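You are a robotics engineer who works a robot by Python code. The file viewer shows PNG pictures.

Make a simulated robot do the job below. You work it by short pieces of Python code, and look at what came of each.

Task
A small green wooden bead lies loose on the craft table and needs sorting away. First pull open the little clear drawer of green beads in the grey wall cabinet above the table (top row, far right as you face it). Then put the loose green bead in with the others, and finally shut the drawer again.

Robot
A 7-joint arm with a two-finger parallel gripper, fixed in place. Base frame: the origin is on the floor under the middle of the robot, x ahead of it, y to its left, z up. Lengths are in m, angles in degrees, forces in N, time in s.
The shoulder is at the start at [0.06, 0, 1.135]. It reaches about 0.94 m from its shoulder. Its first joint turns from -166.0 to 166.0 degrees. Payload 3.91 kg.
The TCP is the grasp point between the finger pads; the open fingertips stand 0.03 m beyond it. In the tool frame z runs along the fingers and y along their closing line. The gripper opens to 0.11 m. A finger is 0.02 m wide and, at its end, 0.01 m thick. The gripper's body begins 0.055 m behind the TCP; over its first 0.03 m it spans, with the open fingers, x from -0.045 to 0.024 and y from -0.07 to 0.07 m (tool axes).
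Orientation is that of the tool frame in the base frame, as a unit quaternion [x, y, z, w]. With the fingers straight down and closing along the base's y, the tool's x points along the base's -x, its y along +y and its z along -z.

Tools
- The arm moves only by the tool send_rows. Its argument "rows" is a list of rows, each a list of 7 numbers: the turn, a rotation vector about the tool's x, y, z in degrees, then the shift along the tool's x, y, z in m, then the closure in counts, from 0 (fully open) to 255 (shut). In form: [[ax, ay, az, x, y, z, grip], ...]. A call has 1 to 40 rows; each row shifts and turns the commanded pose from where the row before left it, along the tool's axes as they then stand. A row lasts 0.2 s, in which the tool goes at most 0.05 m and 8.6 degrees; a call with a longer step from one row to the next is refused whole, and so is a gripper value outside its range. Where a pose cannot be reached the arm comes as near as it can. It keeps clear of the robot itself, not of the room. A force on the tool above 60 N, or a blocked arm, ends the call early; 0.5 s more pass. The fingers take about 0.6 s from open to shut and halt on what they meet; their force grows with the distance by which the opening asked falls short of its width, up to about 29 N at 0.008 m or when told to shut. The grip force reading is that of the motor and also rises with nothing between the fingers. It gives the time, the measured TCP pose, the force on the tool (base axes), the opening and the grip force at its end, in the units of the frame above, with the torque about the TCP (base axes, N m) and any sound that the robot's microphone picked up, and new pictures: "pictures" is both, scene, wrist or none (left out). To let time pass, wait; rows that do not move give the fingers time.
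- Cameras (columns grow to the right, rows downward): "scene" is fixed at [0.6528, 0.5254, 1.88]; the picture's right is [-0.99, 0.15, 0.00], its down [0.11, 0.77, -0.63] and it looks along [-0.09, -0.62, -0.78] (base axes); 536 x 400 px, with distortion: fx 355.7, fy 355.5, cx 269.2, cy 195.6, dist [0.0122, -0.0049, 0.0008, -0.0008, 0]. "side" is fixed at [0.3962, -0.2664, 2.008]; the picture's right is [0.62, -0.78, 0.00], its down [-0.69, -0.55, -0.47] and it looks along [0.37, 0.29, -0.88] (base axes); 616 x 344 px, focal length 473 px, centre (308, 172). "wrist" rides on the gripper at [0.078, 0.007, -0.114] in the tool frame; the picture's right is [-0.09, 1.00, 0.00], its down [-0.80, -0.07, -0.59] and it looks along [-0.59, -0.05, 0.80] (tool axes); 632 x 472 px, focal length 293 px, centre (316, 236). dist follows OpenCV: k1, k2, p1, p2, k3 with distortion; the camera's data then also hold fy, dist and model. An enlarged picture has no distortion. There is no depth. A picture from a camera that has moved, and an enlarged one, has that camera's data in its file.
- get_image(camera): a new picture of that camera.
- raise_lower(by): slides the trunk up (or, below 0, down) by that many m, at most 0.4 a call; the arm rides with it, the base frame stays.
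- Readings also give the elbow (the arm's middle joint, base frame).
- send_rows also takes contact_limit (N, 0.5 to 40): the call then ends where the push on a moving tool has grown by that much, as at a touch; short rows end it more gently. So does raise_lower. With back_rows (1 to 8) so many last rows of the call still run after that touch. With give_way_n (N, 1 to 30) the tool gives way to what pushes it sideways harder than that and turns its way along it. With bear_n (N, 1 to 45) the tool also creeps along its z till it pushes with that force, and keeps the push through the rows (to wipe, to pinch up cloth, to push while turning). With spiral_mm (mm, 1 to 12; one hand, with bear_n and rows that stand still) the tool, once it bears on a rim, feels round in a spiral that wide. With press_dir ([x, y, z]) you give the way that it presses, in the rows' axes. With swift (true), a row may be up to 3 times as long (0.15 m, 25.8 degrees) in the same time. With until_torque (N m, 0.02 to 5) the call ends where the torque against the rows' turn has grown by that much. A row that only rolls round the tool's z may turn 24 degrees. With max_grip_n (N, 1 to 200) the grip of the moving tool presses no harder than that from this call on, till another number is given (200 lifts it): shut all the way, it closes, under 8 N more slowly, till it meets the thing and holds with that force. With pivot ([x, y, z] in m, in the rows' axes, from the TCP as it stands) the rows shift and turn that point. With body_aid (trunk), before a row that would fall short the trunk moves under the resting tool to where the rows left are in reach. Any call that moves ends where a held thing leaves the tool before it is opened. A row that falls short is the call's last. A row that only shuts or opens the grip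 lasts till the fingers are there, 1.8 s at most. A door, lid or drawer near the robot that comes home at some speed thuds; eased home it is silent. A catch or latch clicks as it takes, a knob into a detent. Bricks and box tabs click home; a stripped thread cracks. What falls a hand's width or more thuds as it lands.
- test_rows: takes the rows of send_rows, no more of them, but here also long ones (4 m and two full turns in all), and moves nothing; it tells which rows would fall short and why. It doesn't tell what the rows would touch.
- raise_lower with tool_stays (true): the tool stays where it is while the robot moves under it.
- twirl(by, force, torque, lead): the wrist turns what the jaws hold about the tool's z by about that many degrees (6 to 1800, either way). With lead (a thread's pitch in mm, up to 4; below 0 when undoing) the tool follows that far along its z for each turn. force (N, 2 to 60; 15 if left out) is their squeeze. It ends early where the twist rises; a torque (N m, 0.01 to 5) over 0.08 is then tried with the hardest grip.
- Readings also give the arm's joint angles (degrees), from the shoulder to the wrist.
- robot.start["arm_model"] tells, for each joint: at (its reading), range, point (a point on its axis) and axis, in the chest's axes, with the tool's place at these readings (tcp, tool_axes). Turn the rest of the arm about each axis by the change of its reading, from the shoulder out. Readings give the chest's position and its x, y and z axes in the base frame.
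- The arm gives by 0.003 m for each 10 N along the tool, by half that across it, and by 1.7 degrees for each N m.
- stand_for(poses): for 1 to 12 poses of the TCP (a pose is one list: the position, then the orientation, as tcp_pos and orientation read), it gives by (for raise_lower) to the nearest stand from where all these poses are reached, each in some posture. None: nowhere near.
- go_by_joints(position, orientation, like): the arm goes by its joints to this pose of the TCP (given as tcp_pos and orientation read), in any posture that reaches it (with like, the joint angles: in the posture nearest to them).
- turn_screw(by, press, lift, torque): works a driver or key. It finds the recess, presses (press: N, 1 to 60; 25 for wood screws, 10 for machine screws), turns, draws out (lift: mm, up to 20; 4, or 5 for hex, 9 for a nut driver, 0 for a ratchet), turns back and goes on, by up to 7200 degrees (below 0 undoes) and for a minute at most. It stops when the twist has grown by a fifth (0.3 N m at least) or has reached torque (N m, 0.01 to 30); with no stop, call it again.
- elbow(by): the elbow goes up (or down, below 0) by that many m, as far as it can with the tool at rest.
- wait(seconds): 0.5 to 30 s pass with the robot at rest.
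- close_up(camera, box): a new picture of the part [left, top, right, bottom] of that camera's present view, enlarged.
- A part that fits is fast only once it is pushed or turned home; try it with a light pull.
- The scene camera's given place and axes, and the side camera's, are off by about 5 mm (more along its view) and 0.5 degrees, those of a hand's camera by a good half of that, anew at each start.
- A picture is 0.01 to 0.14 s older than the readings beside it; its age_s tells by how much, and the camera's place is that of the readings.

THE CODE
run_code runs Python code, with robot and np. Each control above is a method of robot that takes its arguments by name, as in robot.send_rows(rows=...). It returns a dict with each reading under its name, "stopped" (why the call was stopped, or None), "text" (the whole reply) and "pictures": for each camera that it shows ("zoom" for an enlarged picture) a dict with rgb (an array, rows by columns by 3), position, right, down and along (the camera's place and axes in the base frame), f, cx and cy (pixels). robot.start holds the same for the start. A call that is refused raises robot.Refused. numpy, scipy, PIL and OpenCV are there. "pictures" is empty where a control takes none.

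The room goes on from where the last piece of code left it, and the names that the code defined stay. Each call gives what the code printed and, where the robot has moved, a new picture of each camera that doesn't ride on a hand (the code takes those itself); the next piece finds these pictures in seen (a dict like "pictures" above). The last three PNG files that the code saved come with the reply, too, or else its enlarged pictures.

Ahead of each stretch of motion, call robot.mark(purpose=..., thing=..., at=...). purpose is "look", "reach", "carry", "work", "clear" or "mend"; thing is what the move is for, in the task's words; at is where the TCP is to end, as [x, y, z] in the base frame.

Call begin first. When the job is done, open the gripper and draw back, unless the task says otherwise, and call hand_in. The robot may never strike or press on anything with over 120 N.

Request:
begin()

```text
The code runs in /workdir/runs/start0.
time_s: 0.0
tcp_pos: [0.337, 0.0177, 1.452]
orientation: [0.0, 1.0, 0.0, 0.0]
wrist_force: [-0.4, 0.2, 0.3]
torque: [-0.01, -0.03, 0.03]
width: 0.11
grasp_force: 0.0
joint angles: [12.3, -12.8, 11.5, 84.6, 2.7, 107.9, -0.3]
elbow: [0.0141, 0.0172, 1.5152]
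trunk travel left (down, up): [-0.58, 0.03]
chest position: [-0.0006, 0.0008, 1.1336]
chest axes: [[1.0, 0.0002, 0.0], [-0.0002, 1.0, -0.0001], [0.0, 0.0001, 1.0]]
at 0 s; pictures: scene, side
```

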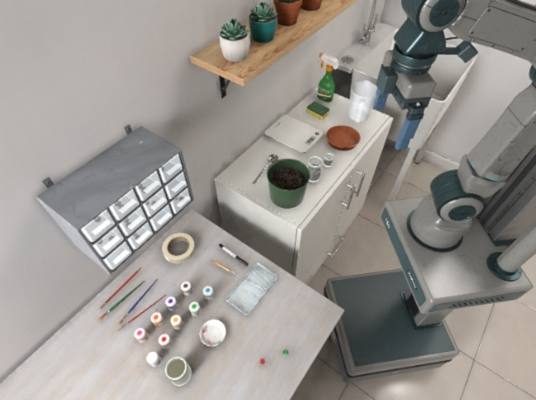

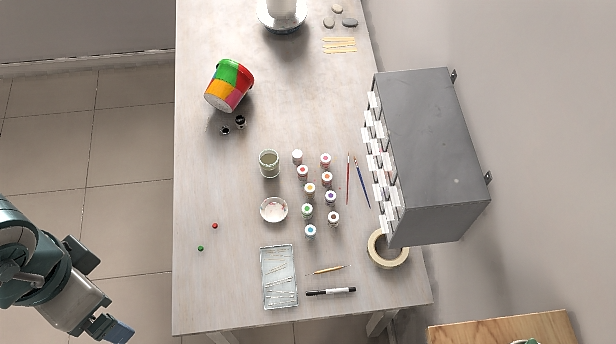

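```python
import pprint
print({k:v for k,v in robot.start.items() if k not in('pictures',)})
for k,p in robot.start['pictures'].items():
    print(k,{a:b for a,b in p.items() if a!='rgb'})
from PIL import Image
def save(p,name,scale=1):
    im=Image.fromarray(np.asarray(p['rgb']).astype(np.uint8))
    if scale!=1: im=im.resize((int(im.width*scale),int(im.height*scale)),Image.LANCZOS)
    im.save(name)
z1=robot.close_up(camera='scene',box=[30,115,230,285])
print(z1['text'])
z2=robot.close_up(camera='side',box=[340,55,500,265])
w=robot.get_image(camera='wrist')
save(z1['pictures']['zoom'],'z1.png');save(z2['pictures']['zoom'],'z2.png');save(w['pictures']['wrist'],'w.png')
for p in (z1['pictures']['zoom'],z2['pictures']['zoom'],w['pictures']['wrist']):
    print(p['rgb'].shape,{a:b for a,b in p.items() if a!='rgb'})
```

```text
{'stopped': None, 'text': 'time_s: 0.0\ntcp_pos: [0.337, 0.0177, 1.452]\norientation: [0.0, 1.0, 0.0, 0.0]\nwrist_force: [-0.4, 0.2, 0.3]\ntorque: [-0.01, -0.03, 0.03]\nwidth: 0.11\ngrasp_force: 0.0\njoint angles: [12.3, -12.8, 11.5, 84.6, 2.7, 107.9, -0.3]\nelbow: [0.0141, 0.0172, 1.5152]\ntrunk travel left (down, up): [-0.58, 0.03]\nchest position: [-0.0006, 0.0008, 1.1336]\nchest axes: [[1.0, 0.0002, 0.0], [-0.0002, 1.0, -0.0001], [0.0, 0.0001, 1.0]]', 'time_s': 0.0, 'tcp_pos': [0.337, 0.0177, 1.452], 'orientation': [0.0, 1.0, 0.0, 0.0], 'wrist_force': [-0.4, 0.2, 0.3], 'torque': [-0.01, -0.03, 0.03], 'width': 0.11, 'grasp_force': 0.0, 'joint angles': [12.3, -12.8, 11.5, 84.6, 2.7, 107.9, -0.3], 'elbow': [0.0141, 0.0172, 1.5152], 'trunk travel left (down, up)': [-0.58, 0.03], 'chest position': [-0.0006, 0.0008, 1.1336], 'chest axes': [[1.0, 0.0002, 0.0], [-0.0002, 1.0, -0.0001], [0.0, 0.0001, 1.0]], 'arm_model': {'at': [12.31, -12.75, 11.5, 84.59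, 2.67, 107.9, -0.28], 'range': [[-164.0, 164.0], [-84.0, 118.0], [-147.0, 147.0], [2.0, 147.0], [-164.0, 164.0], [-115.0, 115.0], [-172.0, 172.0]], 'point': [[0.06, -0.0001, -0.1599], [0.06, -0.0001, 0.0001], [0.0354, 0.0053, 0.1113], [0.015, 0.0174, 0.3789], [0.1099, 0.0187, 0.4492], [0.3364, 0.0176, 0.5224], [0.3364, 0.0177, 0.4524]], 'axis': [[0.0, 0.0001, -1.0], [0.2132, 0.977, 0.0001], [-0.2156, 0.047, 0.9753], [0.0189, 0.9989, -0.0439], [0.9516, -0.0045, 0.3073], [0.0046, 1.0, 0.0003], [0.0, 0.0003, -1.0]], 'slides': [False, False, False, False, False, False, False], 'tcp': [0.3364, 0.0177, 0.3174], 'tool_axes': [[-1.0, -0.0003, 0.0], [-0.0003, 1.0, 0.0003], [0.0, 0.0003, -1.0]]}}
scene {'position': array([0.6528, 0.5254, 1.88  ]), 'right': array([-0.9893,  0.1456,  0.    ]), 'down': array([ 0.1137,  0.7722, -0.6252]), 'along': array([-0.0911, -0.6185, -0.7805]), 'f': 355.7, 'cx': 269.2, 'cy': 195.6, 'fy': 355.5, 'dist': array([ 0.0122, -0.0049,  0.0008, -0.0008,  0.    ]), 'model': 'radial', 'age_s': 0.123}
wrist {'position': array([0.2585, 0.0256, 1.5668]), 'right': array([ 8.630e-02,  9.963e-01, -5.000e-04]), 'down': array([ 0.8011, -0.069 ,  0.5944]), 'along': array([ 0.5922, -0.0518, -0.8041]), 'f': 293.0, 'cx': 316.0, 'cy': 236.0, 'age_s': 0.116}
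side {'position': array([ 0.3962, -0.2664,  2.008 ]), 'right': array([ 0.6215, -0.7834,  0.    ]), 'down': array([-0.6908, -0.548 , -0.4717]), 'along': array([ 0.3696,  0.2932, -0.8817]), 'f': 472.6, 'cx': 308.0, 'cy': 172.0, 'age_s': 0.104}
2.33 times; it has an f, cx and cy of its own
(396, 536, 3) {'position': array([0.6528, 0.5254, 1.88  ]), 'right': array([-0.9893,  0.1456,  0.    ]), 'down': array([ 0.1137,  0.7722, -0.6252]), 'along': array([-0.0911, -0.6185, -0.7805]), 'f': 828.0, 'cx': 590.1, 'cy': 187.7, 'age_s': 0.123}
(344, 616, 3) {'position': array([ 0.3962, -0.2664,  2.008 ]), 'right': array([ 0.6215, -0.7834,  0.    ]), 'down': array([-0.6908, -0.548 , -0.4717]), 'along': array([ 0.3696,  0.2932, -0.8817]), 'f': 774.1, 'cx': 124.5, 'cy': 191.7, 'age_s': 0.104}
(472, 632, 3) {'position': array([0.2585, 0.0256, 1.5668]), 'right': array([ 8.630e-02,  9.963e-01, -5.000e-04]), 'down': array([ 0.8011, -0.069 ,  0.5944]), 'along': array([ 0.5922, -0.0518, -0.8041]), 'f': 293.0, 'cx': 316.0, 'cy': 236.0, 'age_s': 0.116}
at 0 s; pictures: z1.png, z2.png, w.png
```

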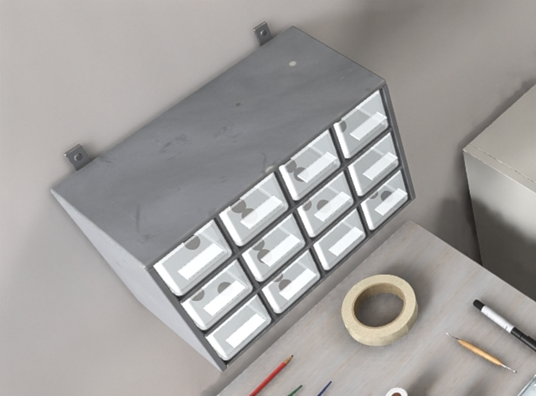

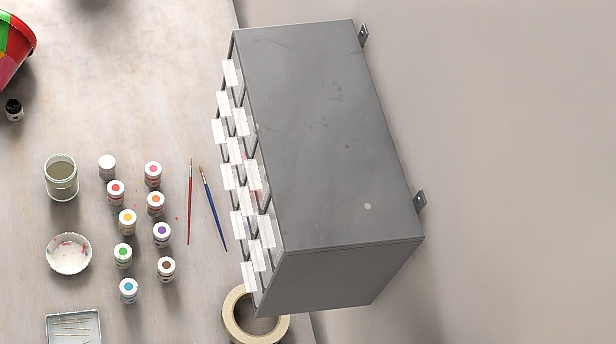

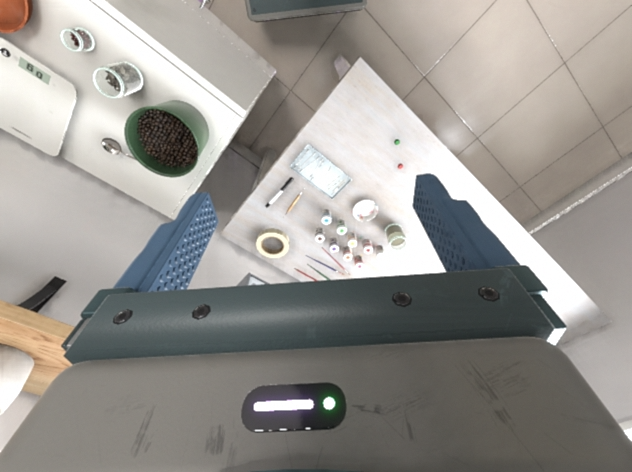

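```python
def cu(cam,box,name,scale=1):
    r=robot.close_up(camera=cam,box=box); p=r['pictures']['zoom']; save(p,name,scale); print(name,r['text'],p['rgb'].shape,p['f'],p['cx'],p['cy']); return p
A=cu('scene',[135,135,225,202],'a.png',2)
B=cu('side',[345,195,448,253],'b.png',2)
C=cu('scene',[65,180,155,247],'c.png',2)
```

```text
a.png 5.90 times; it has an f, cx and cy of its own (396, 536, 3) 2098.0 793.1 357.6
b.png 5.93 times; it has an f, cx and cy of its own (344, 616, 3) 2802.8 -216.9 -136.4
c.png 5.91 times; it has an f, cx and cy of its own (396, 536, 3) 2103.2 1205.3 92.3
at 0 s; pictures: a.png, b.png, c.png
```

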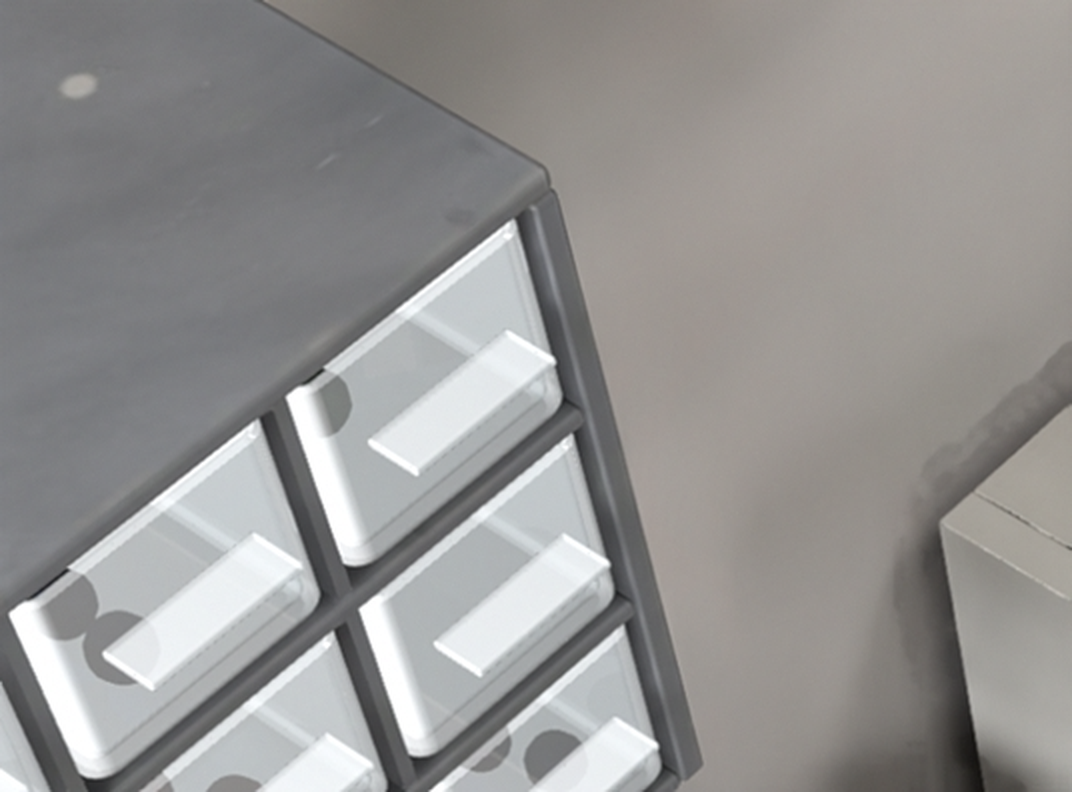

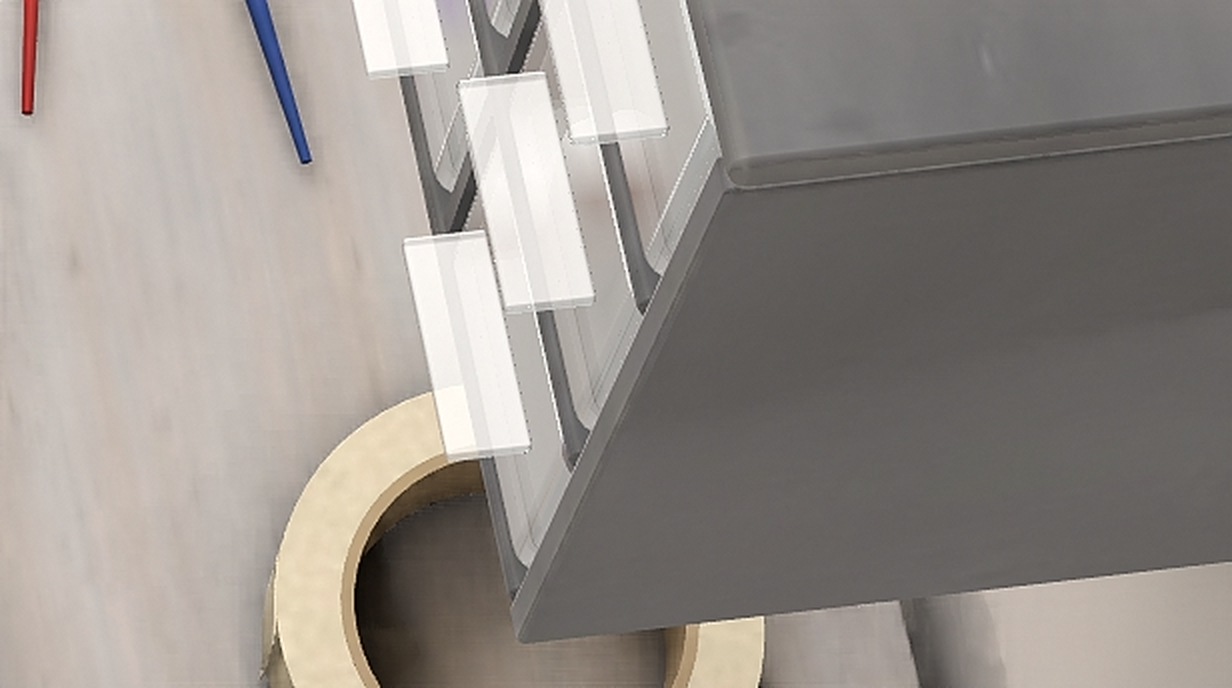

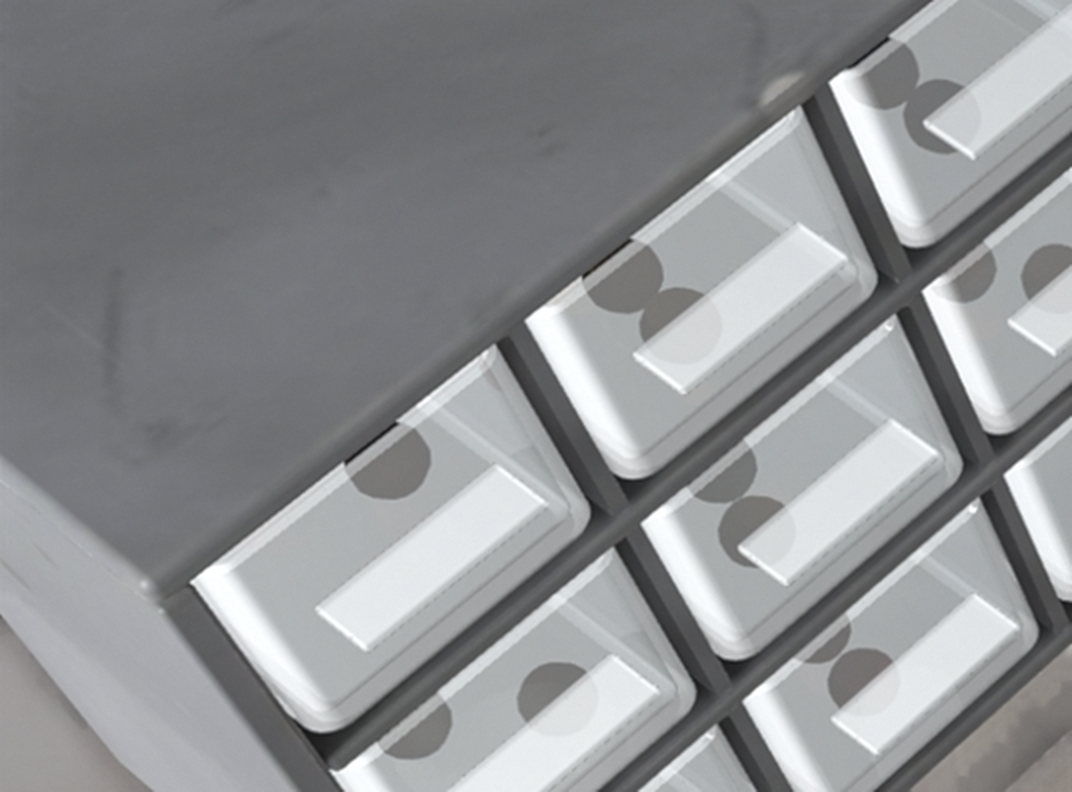

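```python
def ray(p,u,v,s=1):
    u=(u+0.5)/s-0.5 if s!=1 else u; v=(v+0.5)/s-0.5 if s!=1 else v
    d=np.array(p['along'])+np.array(p['right'])*(u-p['cx'])/p['f']+np.array(p['down'])*(v-p['cy'])/p.get('fy',p['f'])
    return np.array(p['position'],float),d/np.linalg.norm(d)
def tri(*rays):
    M=np.zeros((3,3));b=np.zeros(3)
    for o,d in rays:
        P=np.eye(3)-np.outer(d,d);M+=P;b+=P@o
    x=np.linalg.solve(M,b)
    return x,[round(float(np.linalg.norm(np.cross(x-o,d))),4) for o,d in rays]
def proj(p,x,s=1):
    d=np.array(x)-p['position'];z=d@p['along']
    return np.array([(p['cx']+p['f']*(d@p['right'])/z+0.5)*s-0.5,(p['cy']+p.get('fy',p['f'])*(d@p['down'])/z+0.5)*s-0.5])
def atz(r,z):
    o,d=r;return o+d*(z-o[2])/d[2]
np.set_printoptions(precision=4,suppress=True)
Z1=z1['pictures']['zoom'];Z2=z2['pictures']['zoom']
print('top front right',tri(ray(A,547,172,2),ray(B,732,165,2)))
print('top front right z',tri(ray(Z1,385,80),ray(Z2,285,252)))
print('top front left',tri(ray(Z1,147,266),ray(Z2,234,30)))
print('top back left',tri(ray(Z1,51,188),ray(Z2,352,19)))
print('top back right',tri(ray(Z1,293,26),ray(Z2,424,237)))
print('bottom front right',tri(ray(A,702,768,2),ray(B,522,641,2)))
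print('tab top: outer right',tri(ray(A,556,362,2),ray(B,571,140,2)))
print('tab top: inner right',tri(ray(A,508,332,2),ray(B,668,131,2)))
print('tab2 outer right',tri(ray(A,611,565,2),ray(B,506,308,2)))
print('tab2 inner right',tri(ray(A,565,535,2),ray(B,594,298,2)))
print('tab2 outer left',tri(ray(A,479,673,2),ray(B,459,81,2)))
print('tab2 inner left',tri(ray(A,435,644,2),ray(B,544,73,2)))
D=cu('scene',[240,325,330,392],'a.png',2)
E=cu('side',[160,205,263,263],'b.png',2)
F=cu('side',[345,160,448,218],'c.png',2)
```

```text
top front right (array([ 0.7831, -0.1911,  1.2144]), [0.0023, 0.0023])
top front right z (array([ 0.7827, -0.1908,  1.2152]), [0.0025, 0.0025])
top front left (array([1.0061, 0.0336, 1.2166]), [0.0014, 0.0014])
top back left (array([ 1.1189, -0.0778,  1.2175]), [0.0027, 0.0027])
top back right (array([ 0.8952, -0.3034,  1.2146]), [0.0017, 0.0017])
bottom front right (array([ 0.7836, -0.1925,  0.9933]), [0.0031, 0.0031])
tab top: outer right (array([ 0.7874, -0.1651,  1.1799]), [0.0024, 0.0024])
tab top: inner right (array([ 0.7985, -0.1765,  1.1798]), [0.0023, 0.0023])
tab2 outer right (array([ 0.7876, -0.1652,  1.1087]), [0.0025, 0.0025])
tab2 inner right (array([ 0.7985, -0.1761,  1.1091]), [0.0026, 0.0026])
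tab2 outer left (array([ 0.8182, -0.1348,  1.1094]), [0.0028, 0.0028])
tab2 inner left (array([ 0.8288, -0.1456,  1.1092]), [0.0027, 0.0027])
a.png 5.95 times; it has an f, cx and cy of its own (396, 536, 3) 2116.2 173.9 -768.3
b.png 5.93 times; it has an f, cx and cy of its own (344, 616, 3) 2802.8 880.3 -195.7
c.png 5.93 times; it has an f, cx and cy of its own (344, 616, 3) 2802.8 -216.9 71.2
at 0 s; pictures: a.png, b.png, c.png
```

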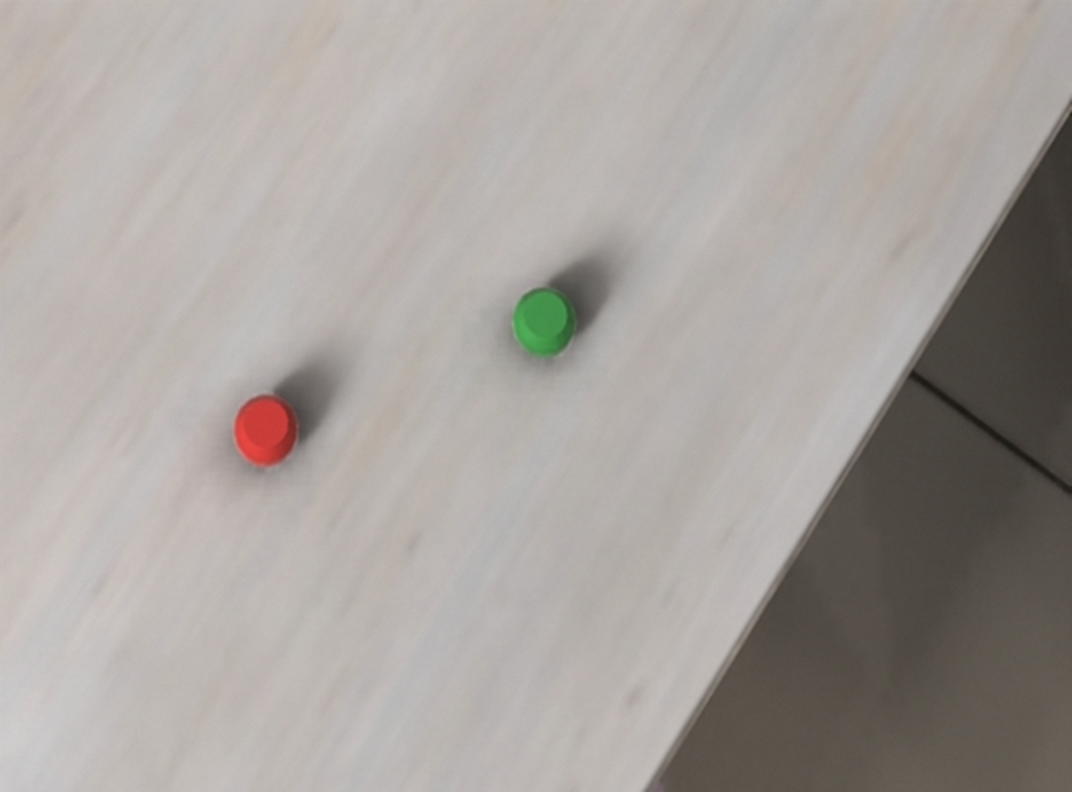

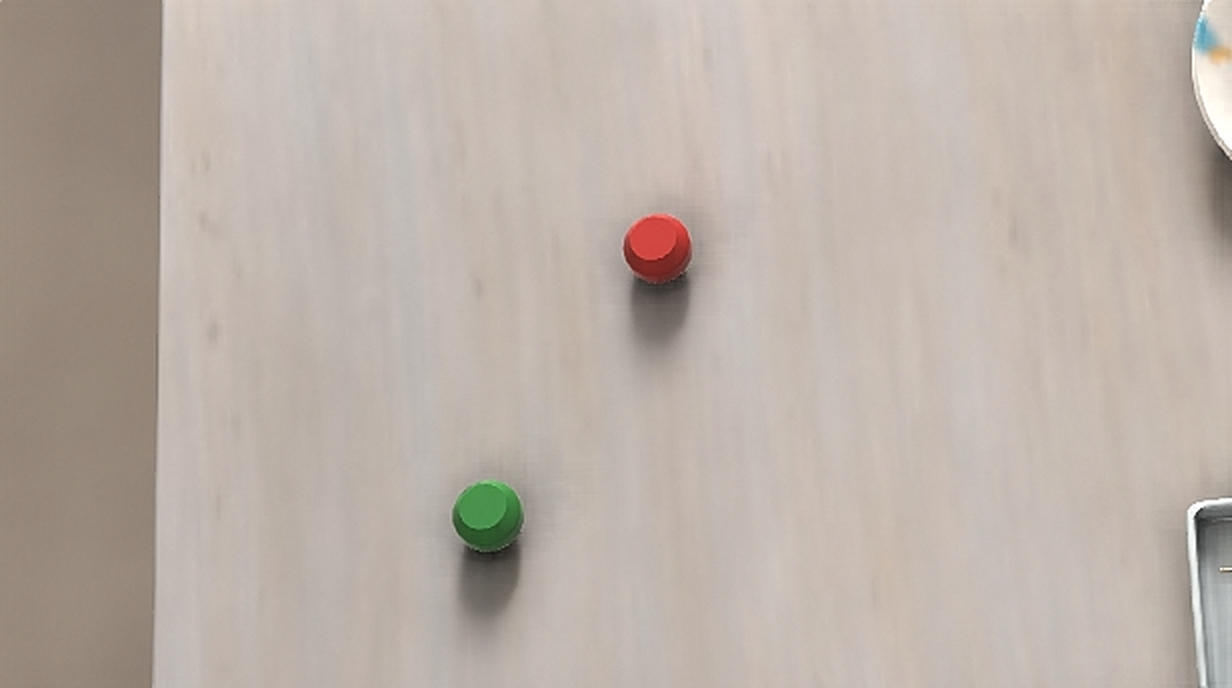

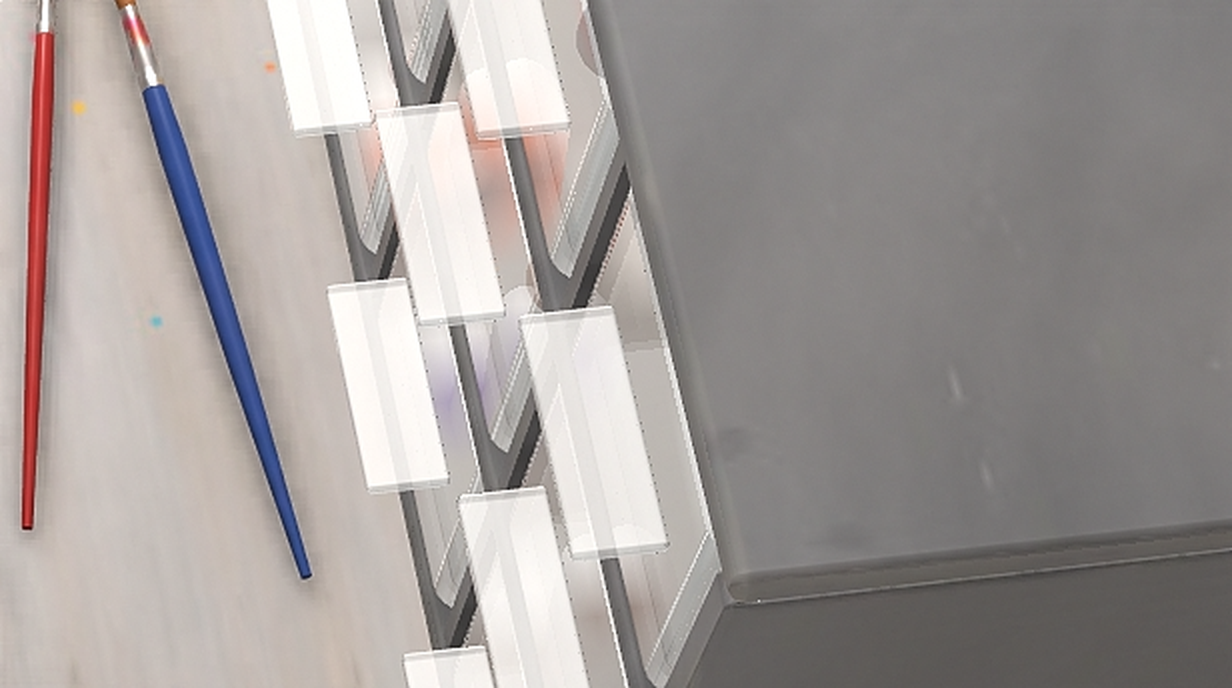

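```python
print('tab outer left',tri(ray(A,416,473,2),ray(F,521,316,2)))
print('tab inner left',tri(ray(A,369,441,2),ray(F,611,307,2)))
print('tab outer r',tri(ray(A,556,362,2),ray(F,571,553,2)))
print('tab inner r',tri(ray(A,508,332,2),ray(F,668,544,2)))
print('green top',tri(ray(D,545,315,2),ray(E,483,505,2)))
print('red top',tri(ray(D,266,424,2),ray(E,653,237,2)))
print('green c',tri(ray(D,544.5,322,2),ray(E,488,516,2)))
print('red c',tri(ray(D,266,430,2),ray(E,658,248,2)))
G=cu('wrist',[350,115,455,194],'a.png',2)
H=cu('wrist',[210,140,420,297],'b.png',2)
I=cu('scene',[90,225,350,400],'c.png',2)
```

```text
tab outer left (array([ 0.8181, -0.1348,  1.1803]), [0.0024, 0.0024])
tab inner left (array([ 0.8286, -0.1456,  1.1808]), [0.0025, 0.0025])
tab outer r (array([ 0.7875, -0.1649,  1.1802]), [0.0022, 0.0022])
tab inner r (array([ 0.7986, -0.1763,  1.1801]), [0.0022, 0.0022])
green top (array([0.5548, 0.2347, 0.756 ]), [0.0051, 0.0051])
red top (array([0.6278, 0.2501, 0.7566]), [0.005, 0.005])
green c (array([0.5545, 0.2346, 0.7492]), [0.0052, 0.0052])
red c (array([0.6278, 0.2498, 0.75  ]), [0.0051, 0.0051])
a.png 5.98 times; it has an f, cx and cy of its own (472, 632, 3) 1750.7 -200.8 722.9
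b.png 3.01 times; it has an f, cx and cy of its own (472, 632, 3) 880.9 319.0 288.6
c.png 2.07 times; it has an f, cx and cy of its own (396, 536, 3) 735.4 368.8 -26.5
at 0 s; pictures: a.png, b.png, c.png
```

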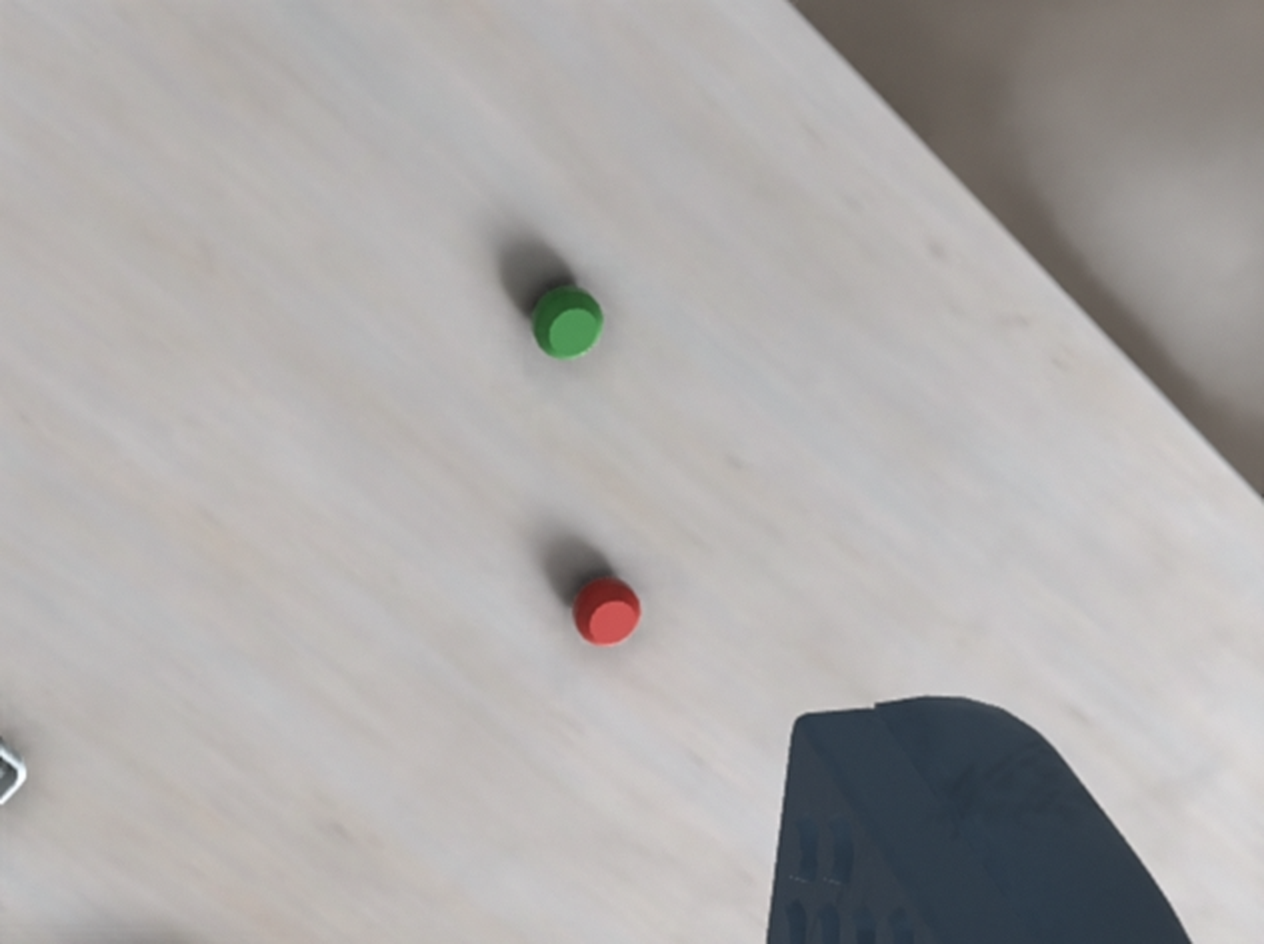

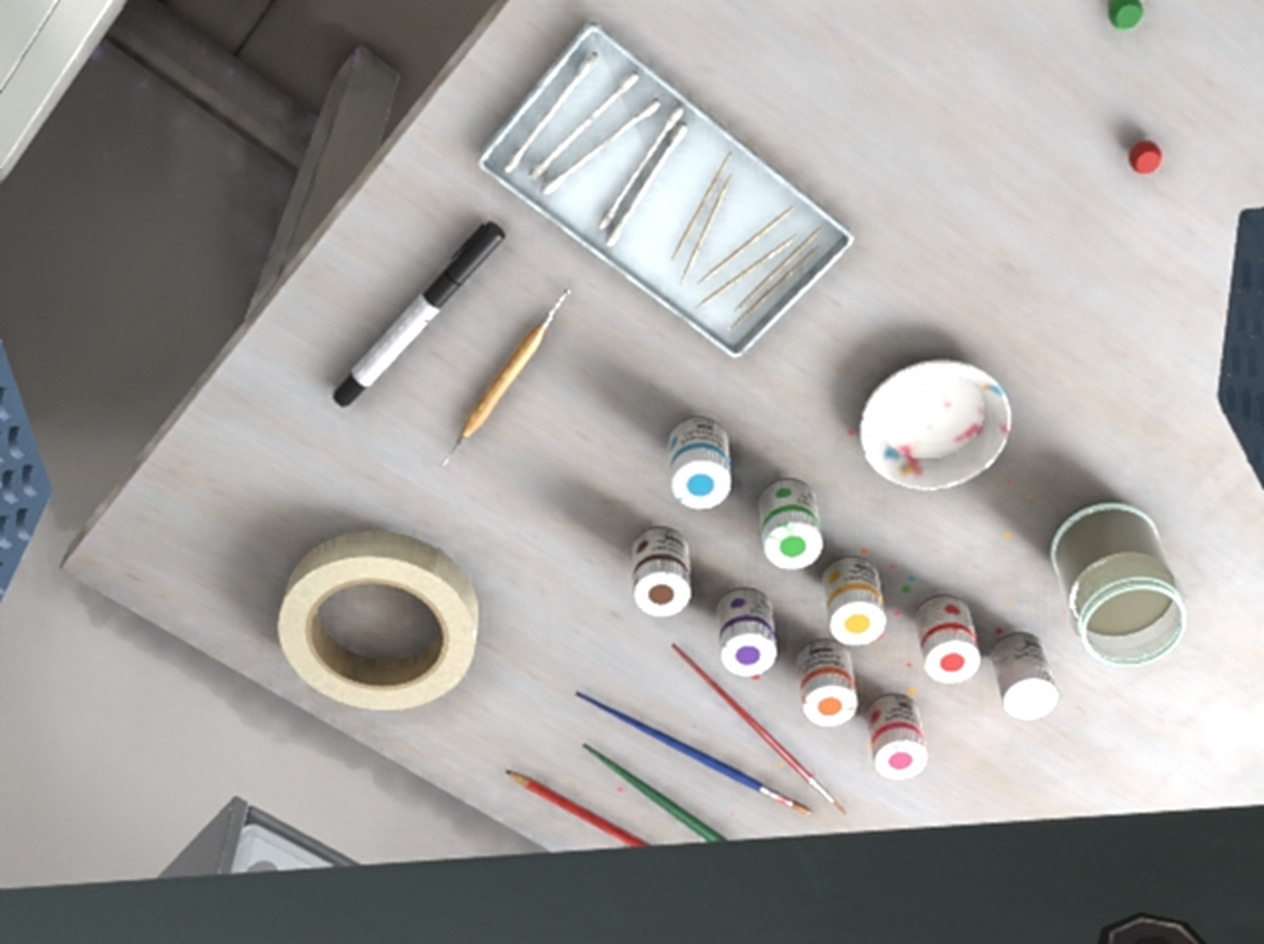

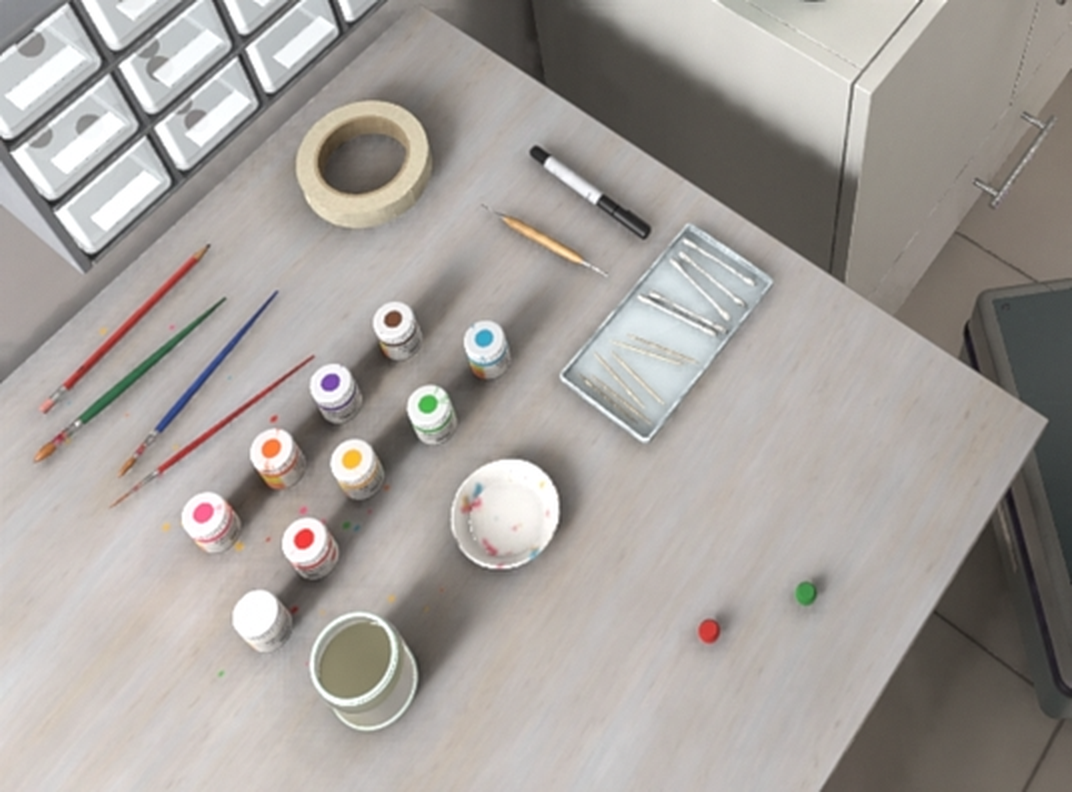

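```python
print('green top',tri(ray(D,545,315,2),ray(E,483,505,2),ray(G,573,331,2)))
print('red top',tri(ray(D,266,424,2),ray(E,653,237,2),ray(G,612,622,2)))
print('green top s+w',tri(ray(D,545,315,2),ray(G,573,331,2)), tri(ray(E,483,505,2),ray(G,573,331,2)))
J=cu('scene',[340,45,490,157],'a.png',2)
K=cu('side',[20,260,170,344],'b.png',2)
W0=robot.get_image(camera='wrist')['pictures']['wrist'];save(W0,'c.png',2)
```

```text
green top (array([0.5548, 0.2327, 0.7524]), [0.0046, 0.0066, 0.0042])
red top (array([0.6281, 0.2479, 0.7529]), [0.0044, 0.0066, 0.0044])
green top s+w (array([0.5582, 0.2303, 0.7433]), [0.0006, 0.0006]) (array([0.5452, 0.2232, 0.7823]), [0.0026, 0.0026])
a.png 3.53 times; it has an f, cx and cy of its own (396, 536, 3) 1257.2 -246.4 531.9
b.png 4.10 times; it has an f, cx and cy of its own (344, 616, 3) 1935.3 1180.3 -360.4
at 0 s; pictures: a.png, b.png, c.png
```

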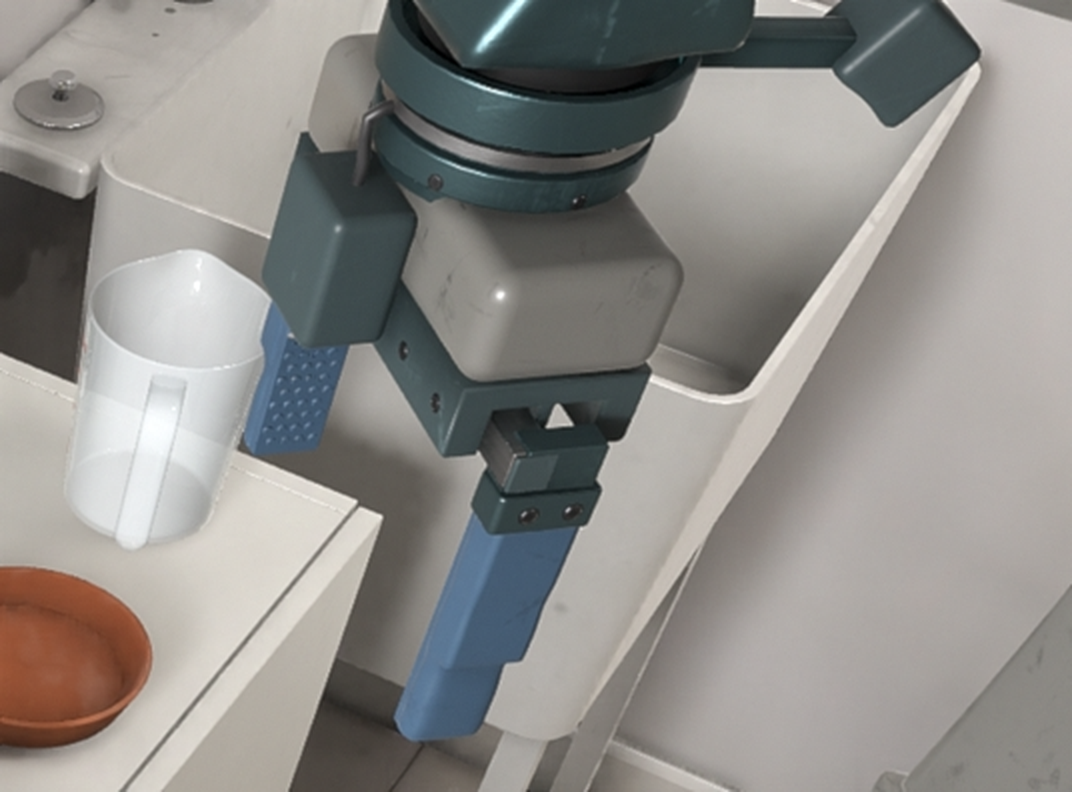

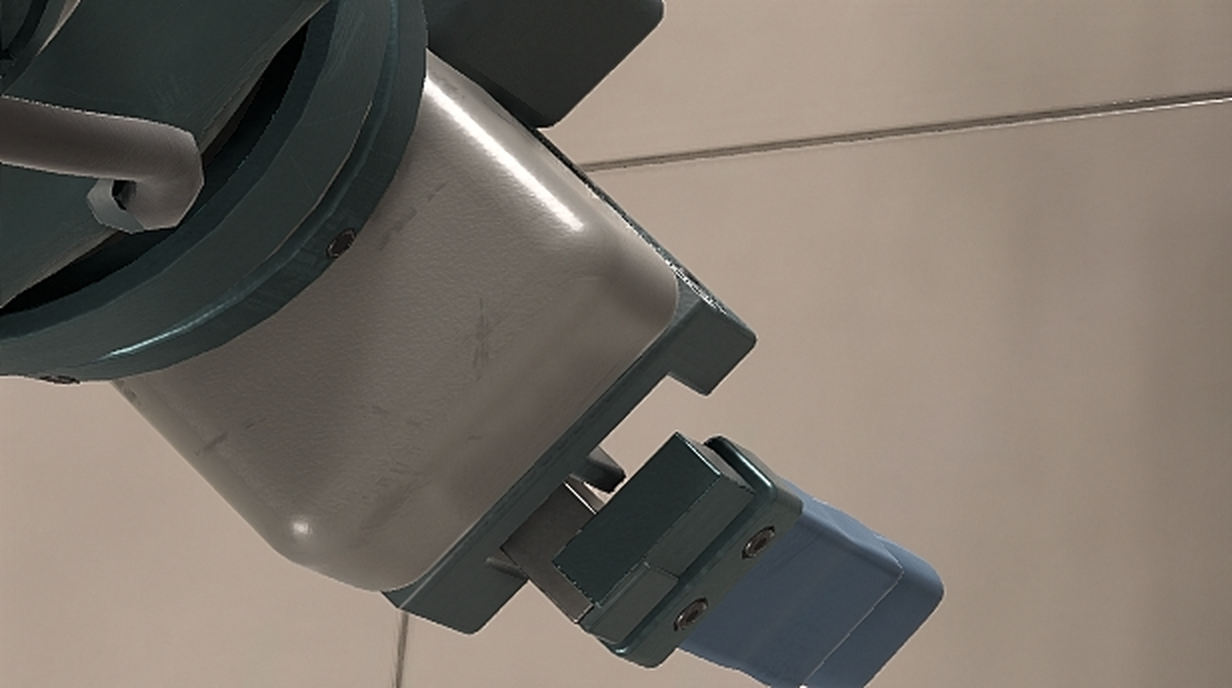

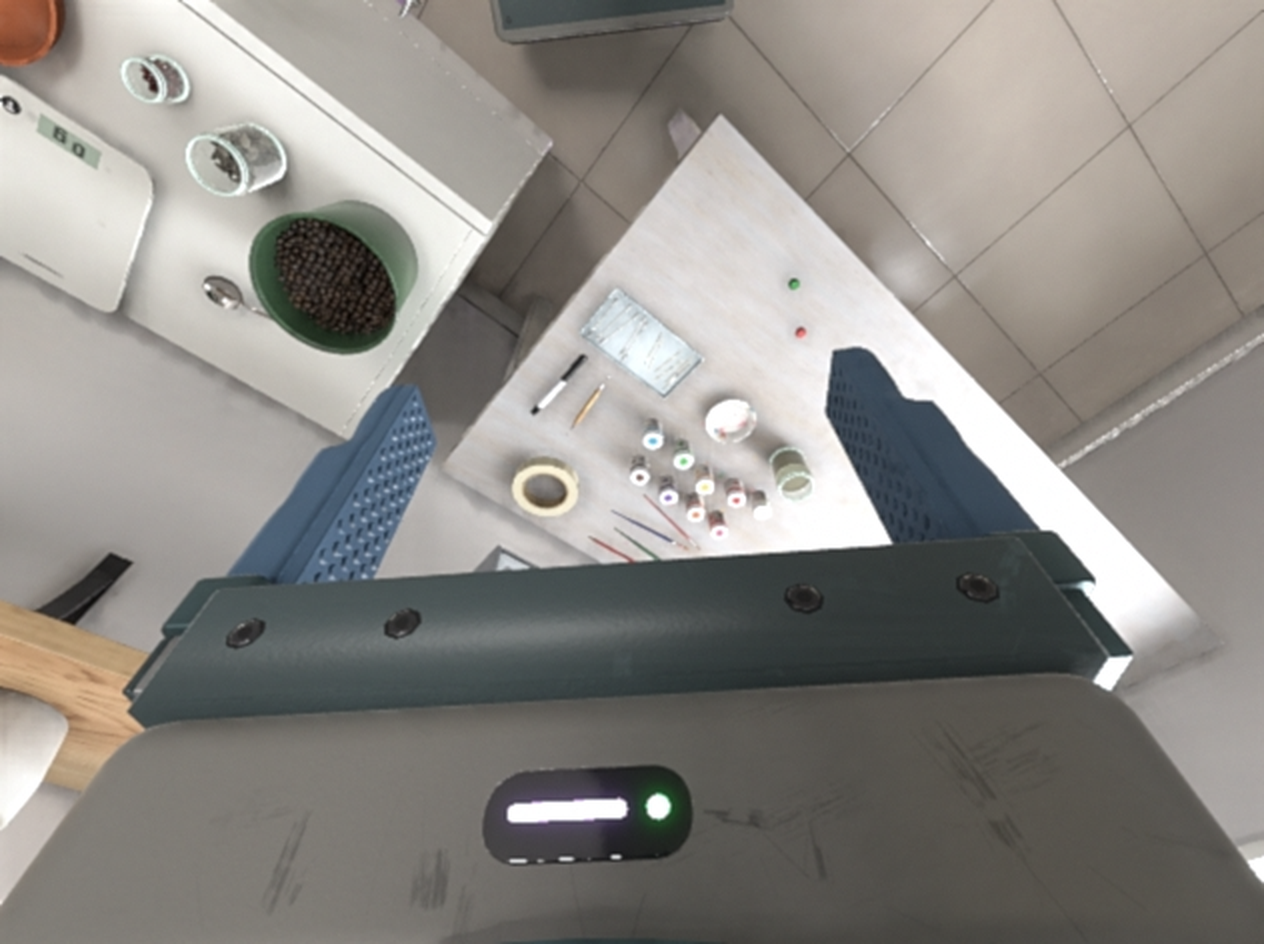

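```python
from scipy.spatial.transform import Rotation as Rot, Slerp
from PIL import ImageDraw
st=robot.start
def pose(r): return np.array(r['tcp_pos'],float),Rot.from_quat(r['orientation'])
p0,R0=pose(st)
def draw(p,name,pts,s=2,lines=()):
    im=Image.fromarray(np.asarray(p['rgb']).astype(np.uint8)); im=im.resize((im.width*s,im.height*s),Image.LANCZOS)
    d=ImageDraw.Draw(im)
    for x in pts:
        u,v=proj(p,x,s); d.ellipse([u-3,v-3,u+3,v+3],outline=(255,0,0))
    for a,b in lines:
        d.line([tuple(proj(p,a,s)),tuple(proj(p,b,s))],fill=(255,0,0))
    im.save(name)
def tips(p,R,w): return [p+R.apply([sx*0.01,sy*(w/2+t),0.03]) for sx in(-1,1) for sy in(-1,1) for t in (0,0.01)]
WL=cu('wrist',[150,170,256,249],'a.png',2); WR=cu('wrist',[380,155,486,234],'b.png',2)
draw(WL,'a.png',tips(p0,R0,0.11));draw(WR,'b.png',tips(p0,R0,0.11));draw(J,'c.png',tips(p0,R0,0.11))
n=np.array([1,-1,0])/np.sqrt(2); l=np.array([1,1,0])/np.sqrt(2); up=np.array([0,0,1.])
def ori(pitch,n=n):
    # pitch: degrees below level
    a=np.radians(pitch); z=n*np.cos(a)-up*np.sin(a); y=np.cross(up,n); x=np.cross(y,z)
    return Rot.from_matrix(np.c_[x,y,z])
tab_in=np.array([0.8136,-0.161,1.179])
for pitch in (0,10,20,30,45,60):
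    R=ori(pitch); z=R.apply([0,0,1])
    g=tab_in-0.004*n-0.03*z
    try: print(pitch,robot.stand_for(poses=[list(g)+list(R.as_quat()),list(g-0.13*n)+list(R.as_quat())])['text'])
    except Exception as e: print(e)
for pitch in (50,60,70,80,90):
    R=ori(pitch); z=R.apply([0,0,1])
    g=np.array([0.556,0.232,0.742])-0.03*z
    g2=tab_in-0.05*n-0.03*z
    print(pitch,robot.stand_for(poses=[list(g)+list(R.as_quat())])['text'],'|',robot.stand_for(poses=[list(g2)+list(R.as_quat()),list(g2+0.06*up)+list(R.as_quat())])['text'])
```

```text
a.png 5.96 times; it has an f, cx and cy of its own (472, 632, 3) 1747.1 989.7 394.0
b.png 5.96 times; it has an f, cx and cy of its own (472, 632, 3) 1747.1 -381.6 483.4
0 by: 0.0
10 by: 0.0
20 by: 0.0
30 by: 0.0
45 by: 0.0
60 by: None
50 by: 0.0 | by: 0.0
60 by: 0.0 | by: None
70 by: 0.0 | by: None
80 by: 0.0 | by: None
90 by: 0.0 | by: None
at 0 s; pictures: scene, side, a.png, b.png, c.png
```

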